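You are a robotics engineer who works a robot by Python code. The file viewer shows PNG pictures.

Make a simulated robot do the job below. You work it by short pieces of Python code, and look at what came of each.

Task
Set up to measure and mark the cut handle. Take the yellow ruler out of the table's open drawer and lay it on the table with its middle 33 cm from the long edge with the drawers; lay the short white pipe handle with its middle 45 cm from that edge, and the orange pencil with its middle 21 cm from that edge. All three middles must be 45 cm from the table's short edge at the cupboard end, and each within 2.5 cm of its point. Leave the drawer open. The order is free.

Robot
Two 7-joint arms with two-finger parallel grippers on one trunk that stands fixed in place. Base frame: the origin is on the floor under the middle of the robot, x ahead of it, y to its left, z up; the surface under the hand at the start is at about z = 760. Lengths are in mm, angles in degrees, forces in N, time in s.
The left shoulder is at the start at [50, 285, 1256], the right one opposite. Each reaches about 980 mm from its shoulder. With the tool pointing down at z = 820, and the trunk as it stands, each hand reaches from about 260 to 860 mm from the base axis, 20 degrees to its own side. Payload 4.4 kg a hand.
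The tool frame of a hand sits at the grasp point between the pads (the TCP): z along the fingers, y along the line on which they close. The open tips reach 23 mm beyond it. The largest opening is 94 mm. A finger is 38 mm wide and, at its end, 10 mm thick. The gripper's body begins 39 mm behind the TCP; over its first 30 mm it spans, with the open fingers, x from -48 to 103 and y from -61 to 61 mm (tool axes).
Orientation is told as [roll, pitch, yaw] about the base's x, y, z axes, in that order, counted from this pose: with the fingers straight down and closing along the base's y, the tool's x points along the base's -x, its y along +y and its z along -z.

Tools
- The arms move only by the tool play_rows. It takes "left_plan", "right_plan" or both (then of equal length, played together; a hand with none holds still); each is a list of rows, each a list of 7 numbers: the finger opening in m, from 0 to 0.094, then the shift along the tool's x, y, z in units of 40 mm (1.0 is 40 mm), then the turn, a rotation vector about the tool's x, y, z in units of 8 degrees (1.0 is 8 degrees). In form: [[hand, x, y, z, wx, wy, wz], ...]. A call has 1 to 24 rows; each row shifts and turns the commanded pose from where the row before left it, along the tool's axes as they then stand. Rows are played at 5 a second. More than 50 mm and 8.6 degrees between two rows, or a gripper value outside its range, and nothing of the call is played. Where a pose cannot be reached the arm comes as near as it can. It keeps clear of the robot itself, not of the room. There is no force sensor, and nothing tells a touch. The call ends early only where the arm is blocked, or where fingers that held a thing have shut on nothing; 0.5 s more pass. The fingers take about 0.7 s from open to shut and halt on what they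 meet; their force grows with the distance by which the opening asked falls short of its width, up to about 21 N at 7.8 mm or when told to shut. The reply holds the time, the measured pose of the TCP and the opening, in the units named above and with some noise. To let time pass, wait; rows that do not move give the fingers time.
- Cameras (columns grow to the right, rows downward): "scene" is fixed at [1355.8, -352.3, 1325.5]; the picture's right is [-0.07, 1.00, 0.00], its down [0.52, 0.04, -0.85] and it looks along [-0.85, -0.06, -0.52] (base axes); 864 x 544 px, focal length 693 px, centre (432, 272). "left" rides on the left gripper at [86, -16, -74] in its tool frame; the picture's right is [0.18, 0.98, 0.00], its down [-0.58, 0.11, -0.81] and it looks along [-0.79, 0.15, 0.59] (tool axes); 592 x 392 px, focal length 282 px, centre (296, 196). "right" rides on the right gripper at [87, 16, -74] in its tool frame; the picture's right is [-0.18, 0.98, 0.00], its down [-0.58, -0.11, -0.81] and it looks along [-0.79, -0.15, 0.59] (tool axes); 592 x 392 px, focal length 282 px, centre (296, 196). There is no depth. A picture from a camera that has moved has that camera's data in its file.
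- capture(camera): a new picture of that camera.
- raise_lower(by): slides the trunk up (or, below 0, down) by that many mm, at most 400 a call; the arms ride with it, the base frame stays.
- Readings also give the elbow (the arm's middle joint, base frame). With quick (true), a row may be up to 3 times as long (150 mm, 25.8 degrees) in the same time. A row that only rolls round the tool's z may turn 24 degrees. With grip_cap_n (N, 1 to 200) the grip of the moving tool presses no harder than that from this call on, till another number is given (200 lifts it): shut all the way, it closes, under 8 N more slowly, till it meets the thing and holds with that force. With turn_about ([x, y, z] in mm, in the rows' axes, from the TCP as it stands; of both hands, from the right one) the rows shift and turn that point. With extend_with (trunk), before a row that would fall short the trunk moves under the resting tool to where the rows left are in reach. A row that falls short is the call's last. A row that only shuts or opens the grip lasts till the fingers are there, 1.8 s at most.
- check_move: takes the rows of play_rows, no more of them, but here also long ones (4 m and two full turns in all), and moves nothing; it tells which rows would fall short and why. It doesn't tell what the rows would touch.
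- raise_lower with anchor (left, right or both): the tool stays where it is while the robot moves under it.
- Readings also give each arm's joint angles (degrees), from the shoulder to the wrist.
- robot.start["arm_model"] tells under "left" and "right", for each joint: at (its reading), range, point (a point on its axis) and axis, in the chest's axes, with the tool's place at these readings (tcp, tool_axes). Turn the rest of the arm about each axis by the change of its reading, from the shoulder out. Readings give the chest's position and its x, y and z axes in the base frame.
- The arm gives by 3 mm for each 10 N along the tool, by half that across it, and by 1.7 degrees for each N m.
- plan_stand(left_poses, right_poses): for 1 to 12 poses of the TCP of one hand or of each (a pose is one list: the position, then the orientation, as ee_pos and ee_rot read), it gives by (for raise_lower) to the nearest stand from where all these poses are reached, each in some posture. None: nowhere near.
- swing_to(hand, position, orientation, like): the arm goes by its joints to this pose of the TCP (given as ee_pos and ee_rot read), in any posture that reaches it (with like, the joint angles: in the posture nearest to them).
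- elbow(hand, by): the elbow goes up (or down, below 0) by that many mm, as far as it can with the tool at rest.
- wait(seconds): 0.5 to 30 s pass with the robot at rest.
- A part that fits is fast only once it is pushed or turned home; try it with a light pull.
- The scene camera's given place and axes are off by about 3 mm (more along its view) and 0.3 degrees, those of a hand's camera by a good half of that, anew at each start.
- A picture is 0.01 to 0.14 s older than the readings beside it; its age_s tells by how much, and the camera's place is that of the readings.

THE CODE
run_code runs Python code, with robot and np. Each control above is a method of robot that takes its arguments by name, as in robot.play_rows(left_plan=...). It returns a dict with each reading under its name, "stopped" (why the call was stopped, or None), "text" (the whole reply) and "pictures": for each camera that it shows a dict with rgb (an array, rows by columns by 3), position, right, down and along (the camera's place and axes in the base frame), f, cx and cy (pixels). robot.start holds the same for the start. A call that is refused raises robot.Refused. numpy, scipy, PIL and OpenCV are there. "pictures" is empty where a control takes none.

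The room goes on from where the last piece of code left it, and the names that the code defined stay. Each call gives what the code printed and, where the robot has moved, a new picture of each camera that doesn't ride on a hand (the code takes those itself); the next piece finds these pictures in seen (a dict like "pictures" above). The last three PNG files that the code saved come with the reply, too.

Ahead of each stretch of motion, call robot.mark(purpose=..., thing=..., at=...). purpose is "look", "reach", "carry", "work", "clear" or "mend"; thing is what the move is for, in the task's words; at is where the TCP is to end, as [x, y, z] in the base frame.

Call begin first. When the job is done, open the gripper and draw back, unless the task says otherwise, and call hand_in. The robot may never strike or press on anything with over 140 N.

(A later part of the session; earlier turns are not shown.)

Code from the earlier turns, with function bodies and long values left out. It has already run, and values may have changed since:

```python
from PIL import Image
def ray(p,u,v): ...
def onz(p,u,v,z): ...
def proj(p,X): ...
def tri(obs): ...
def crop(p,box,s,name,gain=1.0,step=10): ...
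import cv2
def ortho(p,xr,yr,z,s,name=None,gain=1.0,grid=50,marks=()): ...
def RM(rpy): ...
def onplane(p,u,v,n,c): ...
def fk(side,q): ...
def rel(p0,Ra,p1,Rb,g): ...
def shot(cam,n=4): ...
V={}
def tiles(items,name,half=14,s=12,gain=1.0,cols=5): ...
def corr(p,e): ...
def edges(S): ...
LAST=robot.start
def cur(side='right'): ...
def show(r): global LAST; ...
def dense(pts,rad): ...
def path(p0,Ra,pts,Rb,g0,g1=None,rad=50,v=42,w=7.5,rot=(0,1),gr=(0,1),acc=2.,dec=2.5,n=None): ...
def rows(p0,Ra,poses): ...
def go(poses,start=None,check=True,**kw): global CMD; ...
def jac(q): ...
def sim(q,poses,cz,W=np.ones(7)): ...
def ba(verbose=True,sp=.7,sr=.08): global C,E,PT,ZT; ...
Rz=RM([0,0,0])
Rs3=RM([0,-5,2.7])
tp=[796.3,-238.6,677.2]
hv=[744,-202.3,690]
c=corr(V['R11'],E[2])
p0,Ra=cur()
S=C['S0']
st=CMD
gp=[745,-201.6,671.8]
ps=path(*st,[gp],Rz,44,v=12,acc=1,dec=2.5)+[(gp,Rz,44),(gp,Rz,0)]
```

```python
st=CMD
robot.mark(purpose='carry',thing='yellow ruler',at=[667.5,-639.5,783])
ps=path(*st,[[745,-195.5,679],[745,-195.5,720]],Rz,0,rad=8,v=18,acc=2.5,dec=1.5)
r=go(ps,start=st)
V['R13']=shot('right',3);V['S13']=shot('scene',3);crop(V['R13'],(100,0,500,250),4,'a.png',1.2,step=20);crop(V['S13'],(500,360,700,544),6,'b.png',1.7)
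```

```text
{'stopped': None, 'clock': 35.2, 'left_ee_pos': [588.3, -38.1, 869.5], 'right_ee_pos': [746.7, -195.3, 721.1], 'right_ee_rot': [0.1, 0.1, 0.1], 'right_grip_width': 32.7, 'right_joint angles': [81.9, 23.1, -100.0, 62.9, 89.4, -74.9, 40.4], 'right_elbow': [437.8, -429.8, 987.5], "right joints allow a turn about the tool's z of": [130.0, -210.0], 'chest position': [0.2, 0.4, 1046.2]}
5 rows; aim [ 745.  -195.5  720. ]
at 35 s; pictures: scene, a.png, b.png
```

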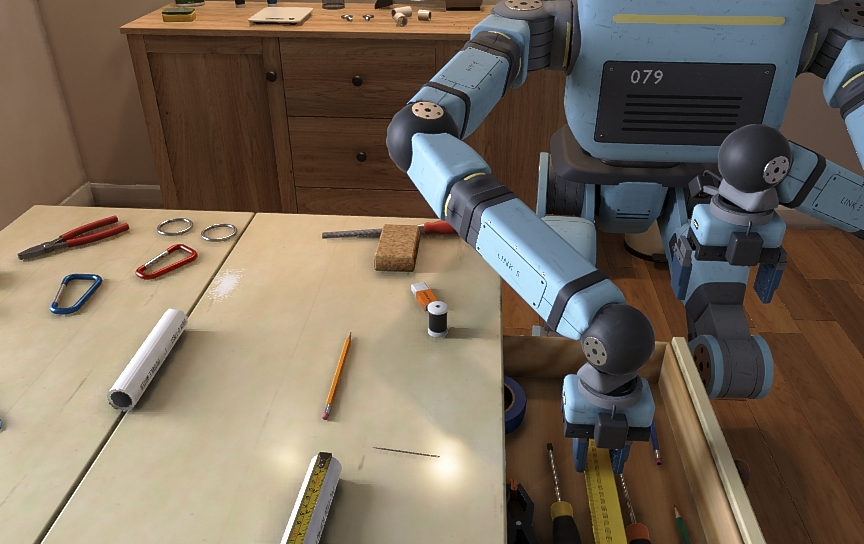

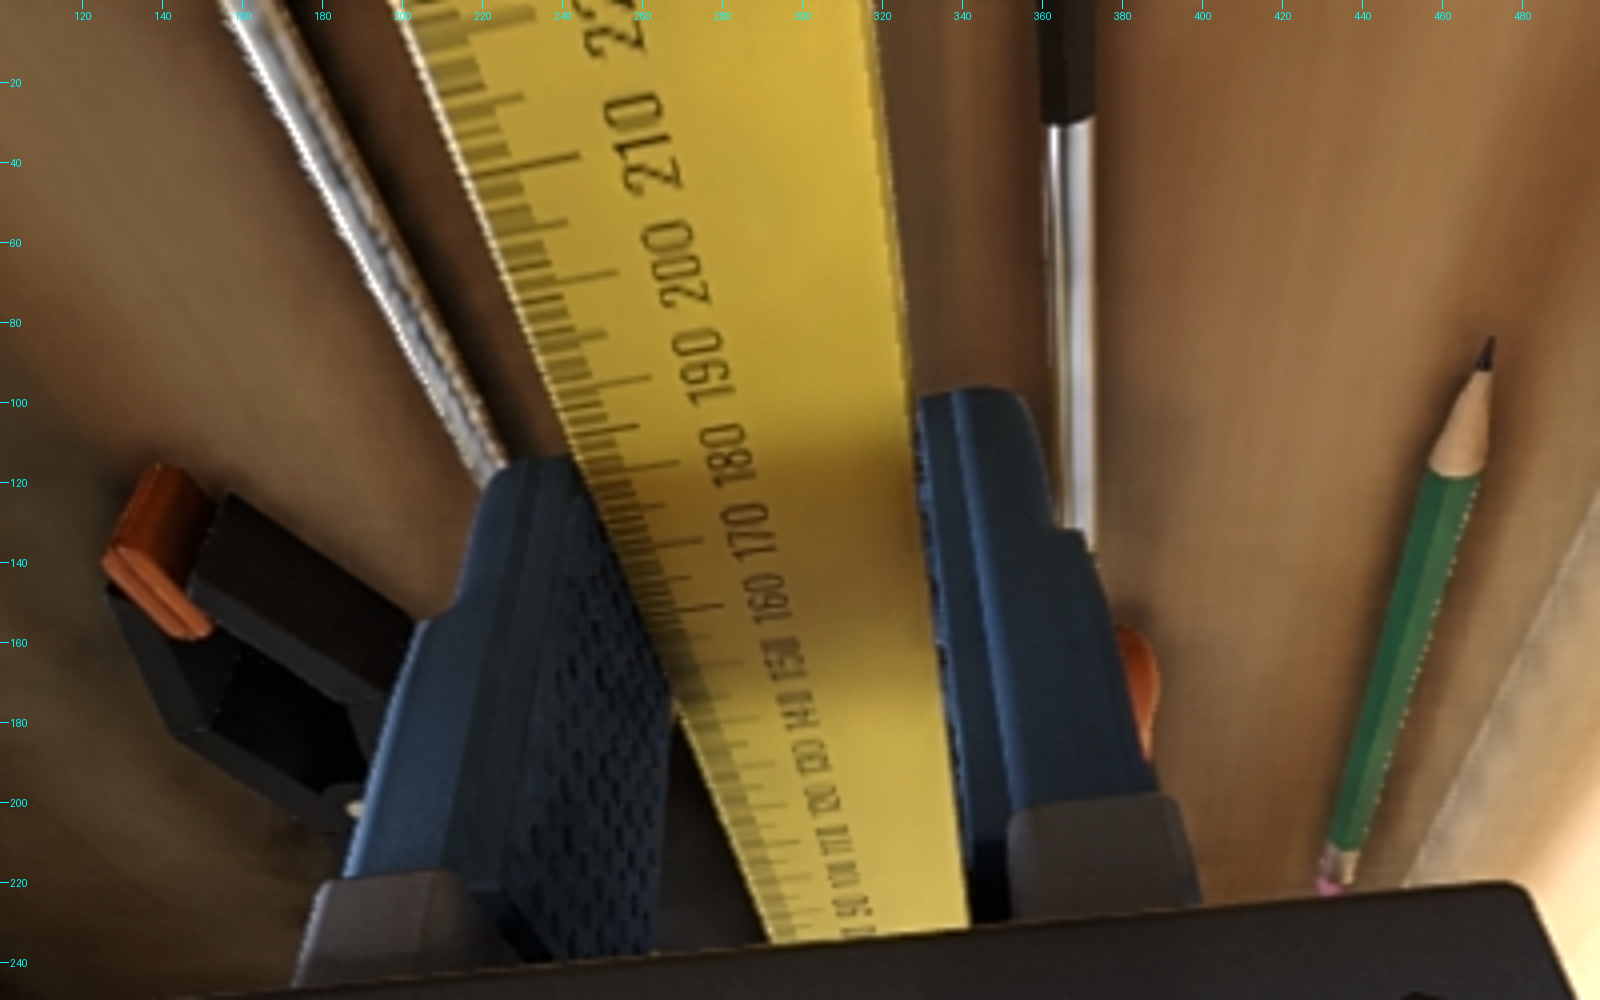

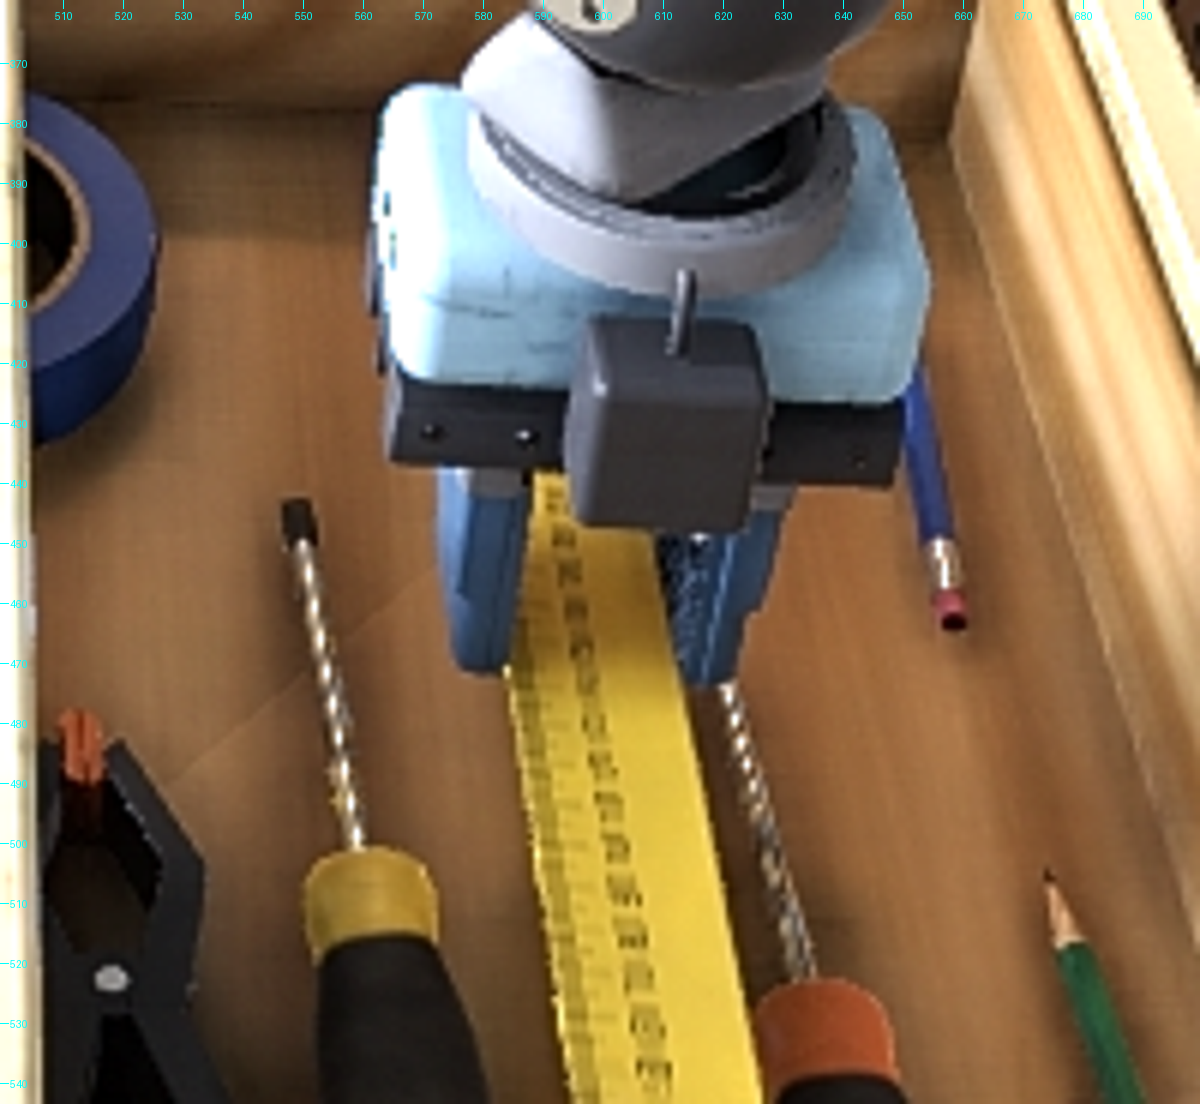

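```python
st=CMD;tp=[667,-639.3,783.2]
ps=path(*st,[[745,-195.5,862],[667,-639.3,856],tp],Rz,0,rad=85,v=40,acc=2,dec=5)
print([p.round().tolist() for p,_,_ in ps]);print(sim(LAST['right_joint angles'],ps,1046)[-1])
r=go(ps,start=st)
V['R14']=shot('right',3);V['S14']=shot('scene',3);crop(V['R14'],(100,0,500,250),4,'a.png',1.0,step=20);crop(V['S14'],(120,280,360,480),5,'b.png')
```

```text
[[745.0, -196.0, 730.0], [745.0, -196.0, 760.0], [745.0, -197.0, 799.0], [742.0, -211.0, 835.0], [737.0, -243.0, 856.0], [730.0, -281.0, 861.0], [723.0, -320.0, 860.0], [716.0, -358.0, 860.0], [710.0, -397.0, 859.0], [703.0, -435.0, 859.0], [696.0, -474.0, 858.0], [689.0, -512.0, 858.0], [683.0, -551.0, 857.0], [676.0, -589.0, 854.0], [670.0, -621.0, 840.0], [668.0, -636.0, 818.0], [667.0, -639.0, 799.0], [667.0, -639.0, 787.0], [667.0, -639.0, 783.0]]
(array([ 86.1,  60.2, -99.1,  63.4,  93.9, -77.9,   3. ]), array([ 275.1, -639.7, 1027.4]))
{'stopped': None, 'clock': 39.3, 'left_ee_pos': [588.2, -38.1, 869.6], 'right_ee_pos': [666.5, -638.8, 783.1], 'right_ee_rot': [0.1, 0.1, 0.1], 'right_grip_width': 32.7, 'right_joint angles': [85.9, 60.2, -98.8, 63.3, 93.8, -78.1, 2.7], 'right_elbow': [274.4, -641.6, 1028.9], "right joints allow a turn about the tool's z of": [170.0, -170.0], 'chest position': [0.1, 0.4, 1046.3]}
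19 rows; aim [ 667.  -639.3  783.2]
at 39 s; pictures: scene, a.png, b.png
```

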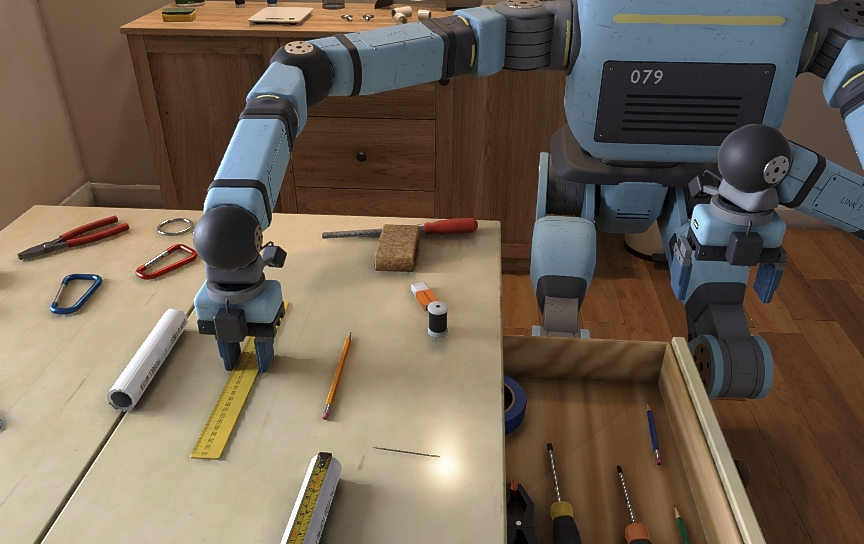

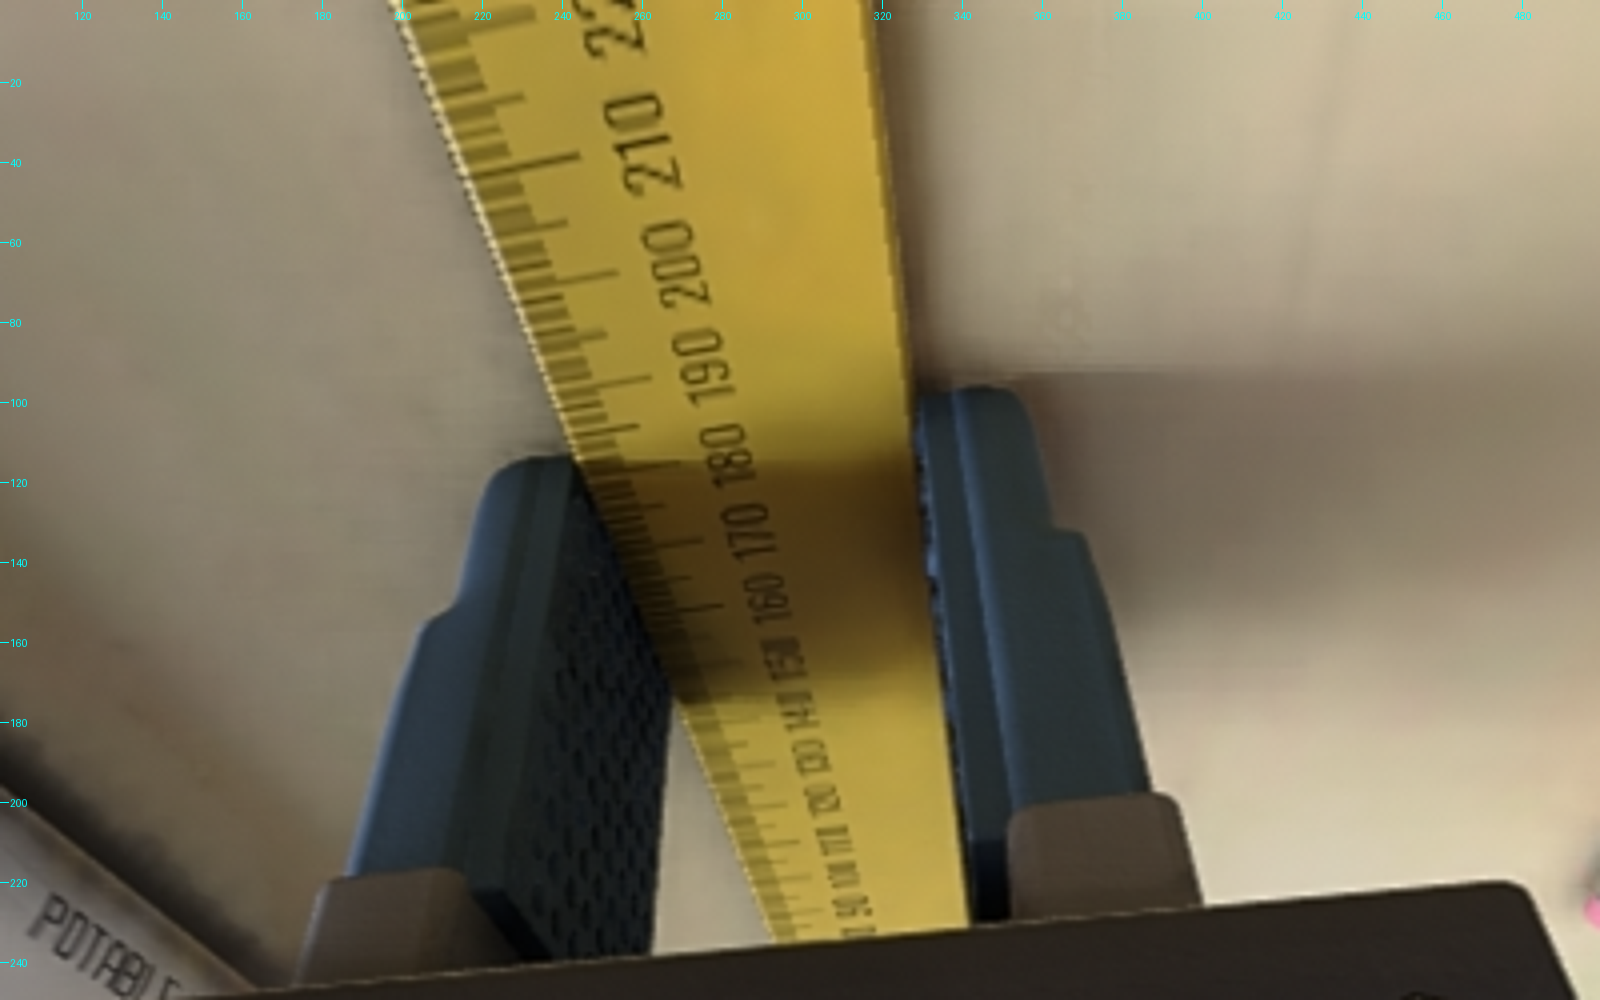

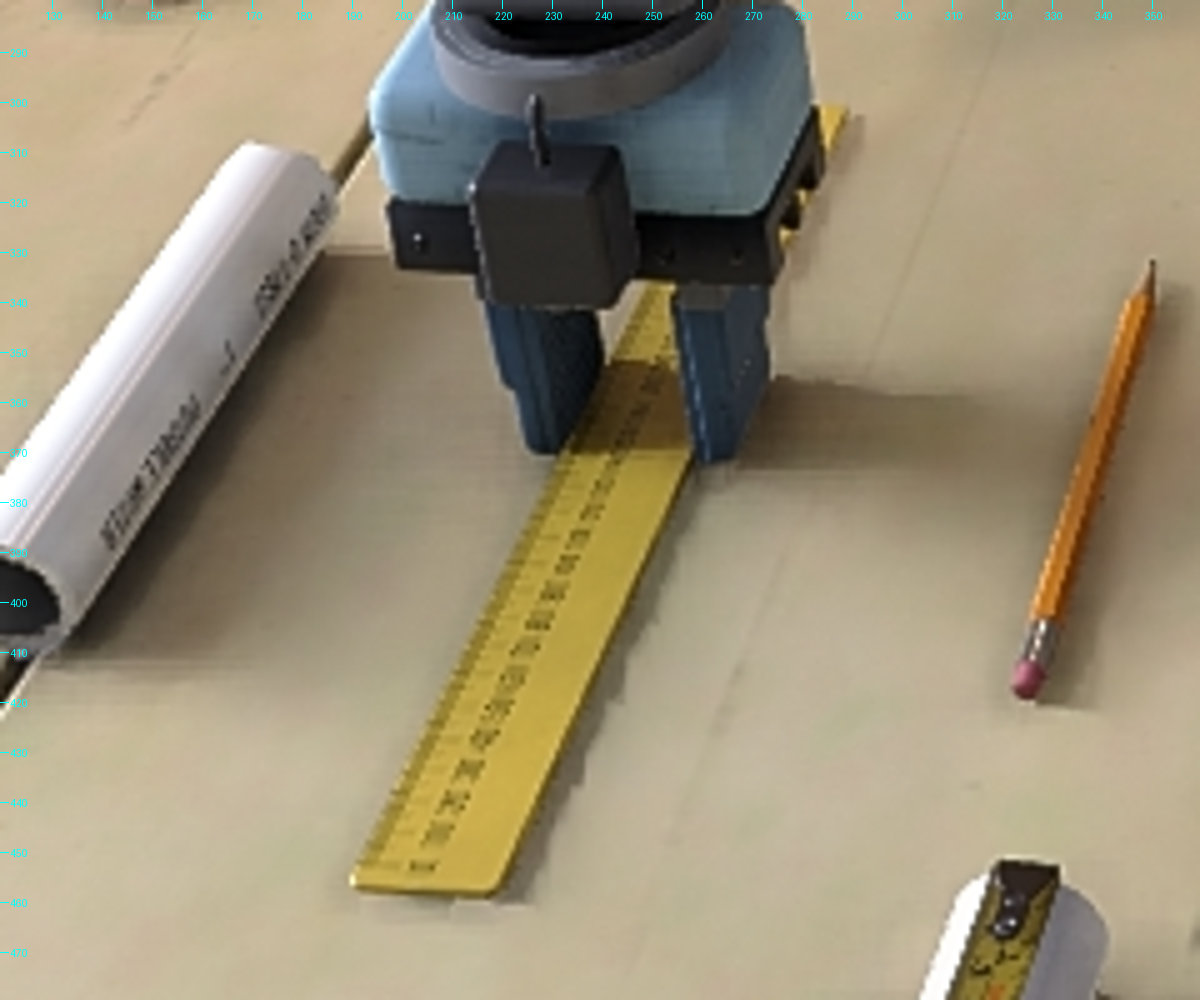

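```python
st=CMD;tp=[667,-639.3,782.2];back=[560,-610,960]
robot.mark(purpose='clear',thing='yellow ruler',at=back)
ps=[(tp,Rz,0),(tp,Rz,60)]+path(np.array(tp),Rz,[[667,-639.3,860],back],Rz,60,94,rad=55,gr=(.3,1))
r=go(ps,start=st)
V['R15']=shot('right',3);V['S15']=shot('scene',4);V['L15']=shot('left',4)
S=corr(V['S15'],E[0]);edges(S)
ortho(S,(490,880),(-830,-450),762,3.2,'a.png',marks=[(680,-640,25),(680,-760,25),(680,-520,25)])
tiles([('S0 tip',V['S0'],586,450,1.8),('S15 tip',V['S15'],548.8,442.8,1.8),('L2 tip',V['L2'],132,63.7,1.4),('L15 tip',V['L15'],79.3,43,1.4),
('S0 neck',V['S0'],594,509.7,1.8),('S15 neck',V['S15'],559,501,1.8),('ruler far',V['S15'],277.5,300.5),('ruler near',V['S15'],204.5,456.7)],'b.png',half=15,s=12,cols=4)
d=np.abs(cv2.GaussianBlur(V['S15']['rgb'].astype(float),(0,0),.7)-cv2.GaussianBlur(V['S0']['rgb'].astype(float),(0,0),.7))
Image.fromarray(np.clip(d*3,0,255).astype('uint8')).resize((1728,1088)).save('c.png')
Lc=corr(V['L15'],E[1]);a=tri([(C['S0'],586,450),(corr(V['L2'],E[1]),132,63.7)])[0];b=tri([(S,548.8,442.8),(Lc,79.3,43)])[0];print('tip',a,b,np.linalg.norm(a-b))
print('ruler',onz(S,277.5,300.5,763),onz(S,204.5,456.7,763));print('pencil',onz(S,350,331.5,763.7),onz(S,325,417,763.7));print('pipe end',onz(S,120.7,399,776.7),onz(S,176.5,318,776.7))
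```

```text
{'stopped': None, 'clock': 41.8, 'left_ee_pos': [588.1, -38.3, 869.7], 'right_ee_pos': [559.4, -609.3, 959.3], 'right_ee_rot': [0.0, 0.0, 0.1], 'right_grip_width': 93.9, 'right_joint angles': [101.7, 75.8, -93.9, 89.8, 92.8, -97.4, 14.0], 'right_elbow': [171.6, -685.7, 1067.3], "right joints allow a turn about the tool's z of": [150.0, -180.0], 'chest position': [0.0, 0.3, 1046.1]}
10 rows; aim [ 560. -610.  960.]
short edge [  2.2 231.9] [[  229.1 -1167.9   759.3]
 [  230.   -934.    759.3]
 [  230.7  -705.6   759.3]
 [  231.   -537.8   759.3]
 [  231.7  -323.9   759.3]]
long edge [ 269.  -309.3  759.3] [ 493.1 -309.9  759.3] [ 915.3 -310.9  759.3]
tip [ 686.2 -195.9  655.3] [ 674.1 -243.4  652.7] 49.10538723840788
ruler [ 524.1 -640.6  763. ] [ 834.4 -639.   763. ]
pencil [ 593.9 -519.9  763.7] [ 763.7 -519.7  763.7]
pipe end [ 764.9 -763.3  776.7] [ 597.7 -762.1  776.7]
at 42 s; pictures: scene, a.png, b.png, c.png
```

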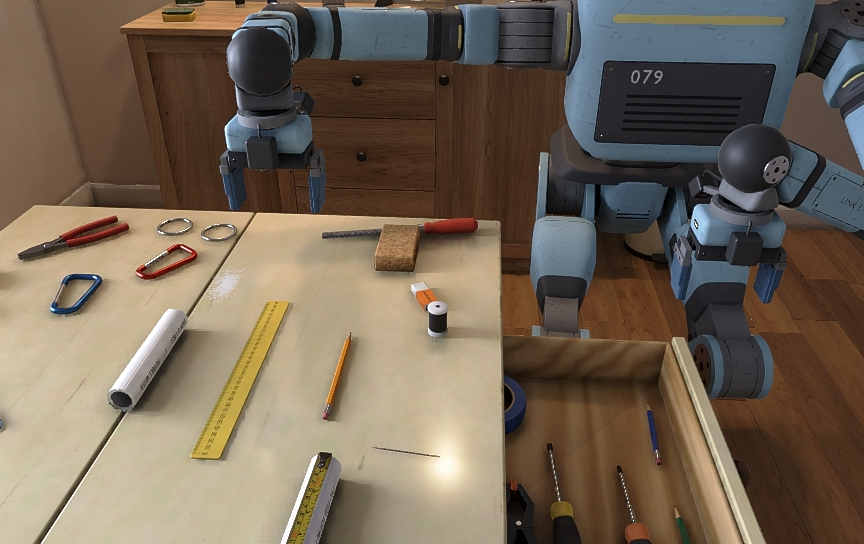

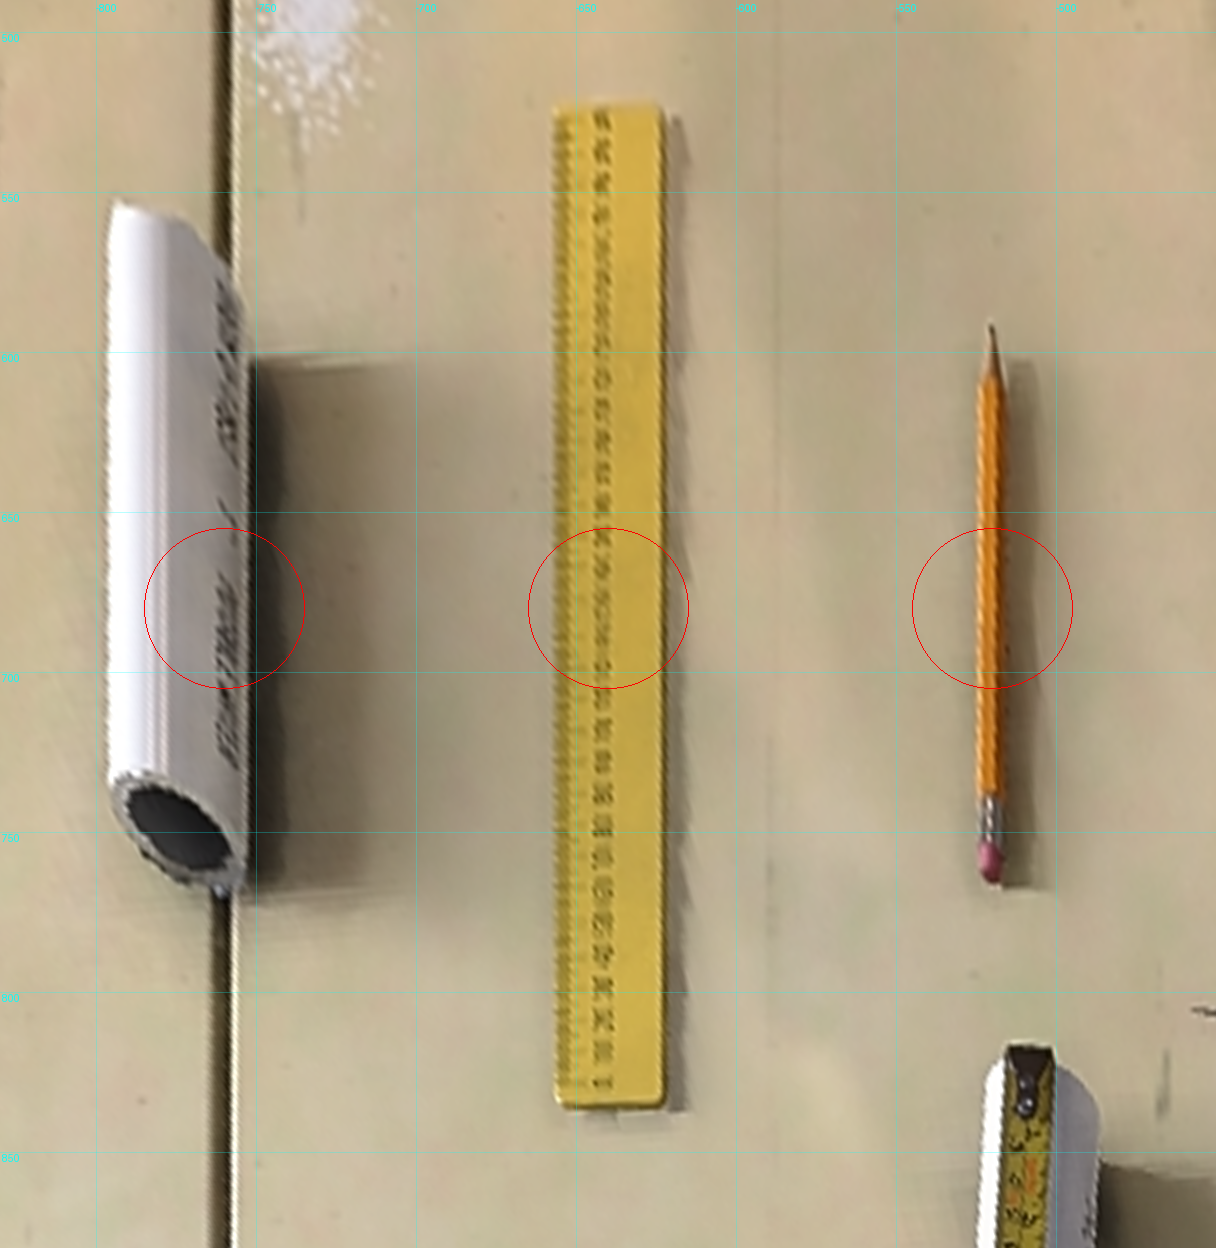

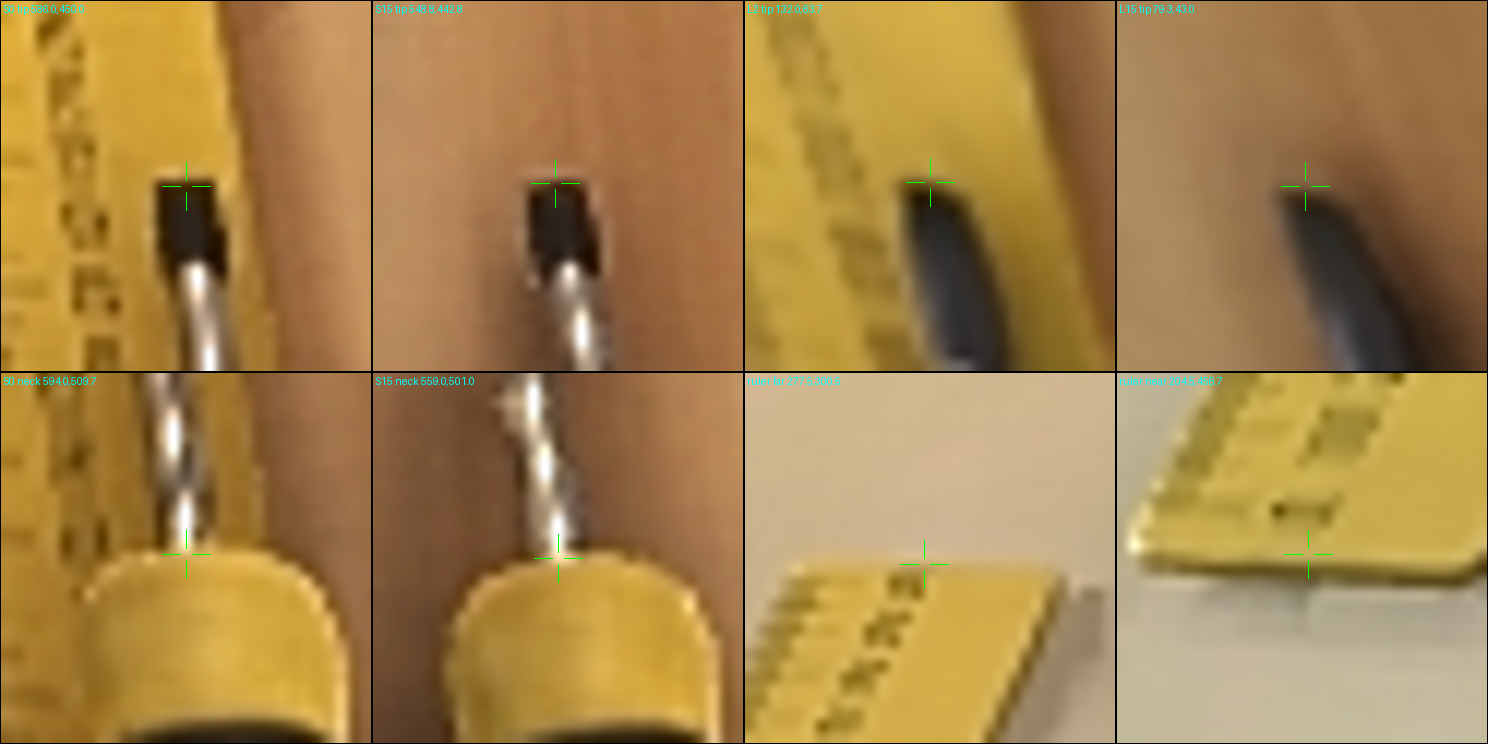

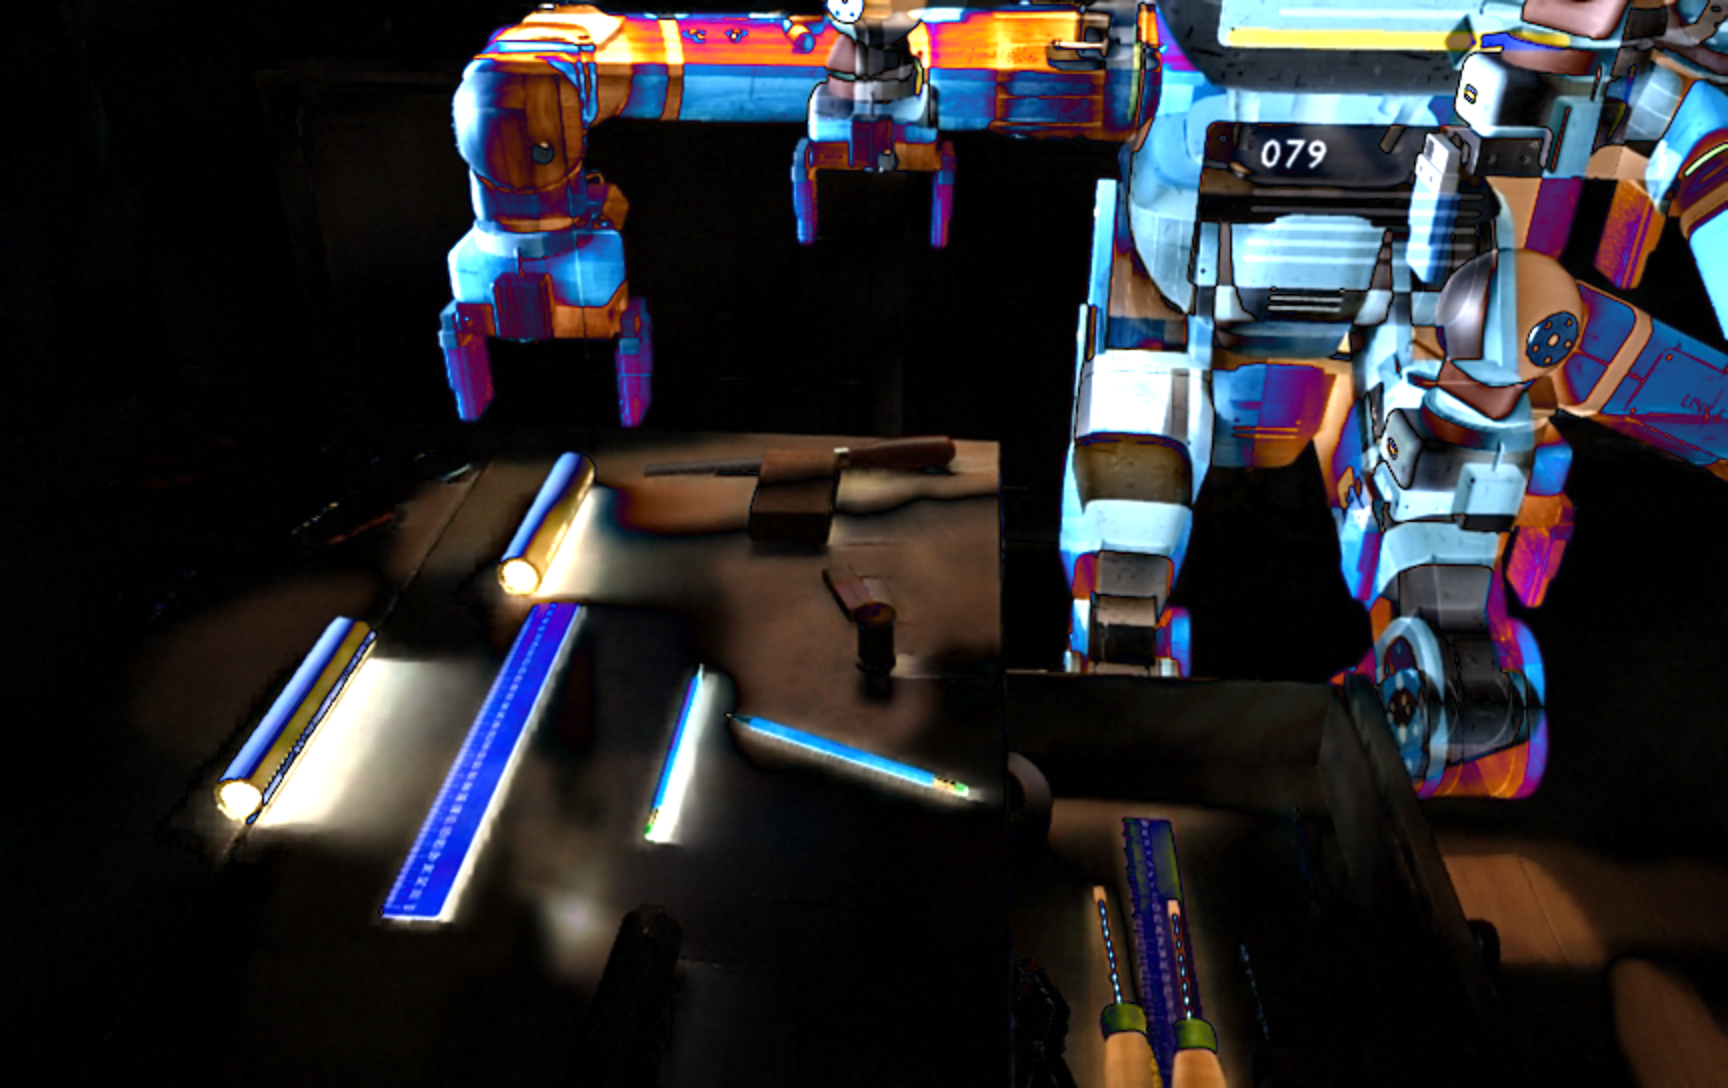

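Request:
hand_in()

```text
Handed in.
```

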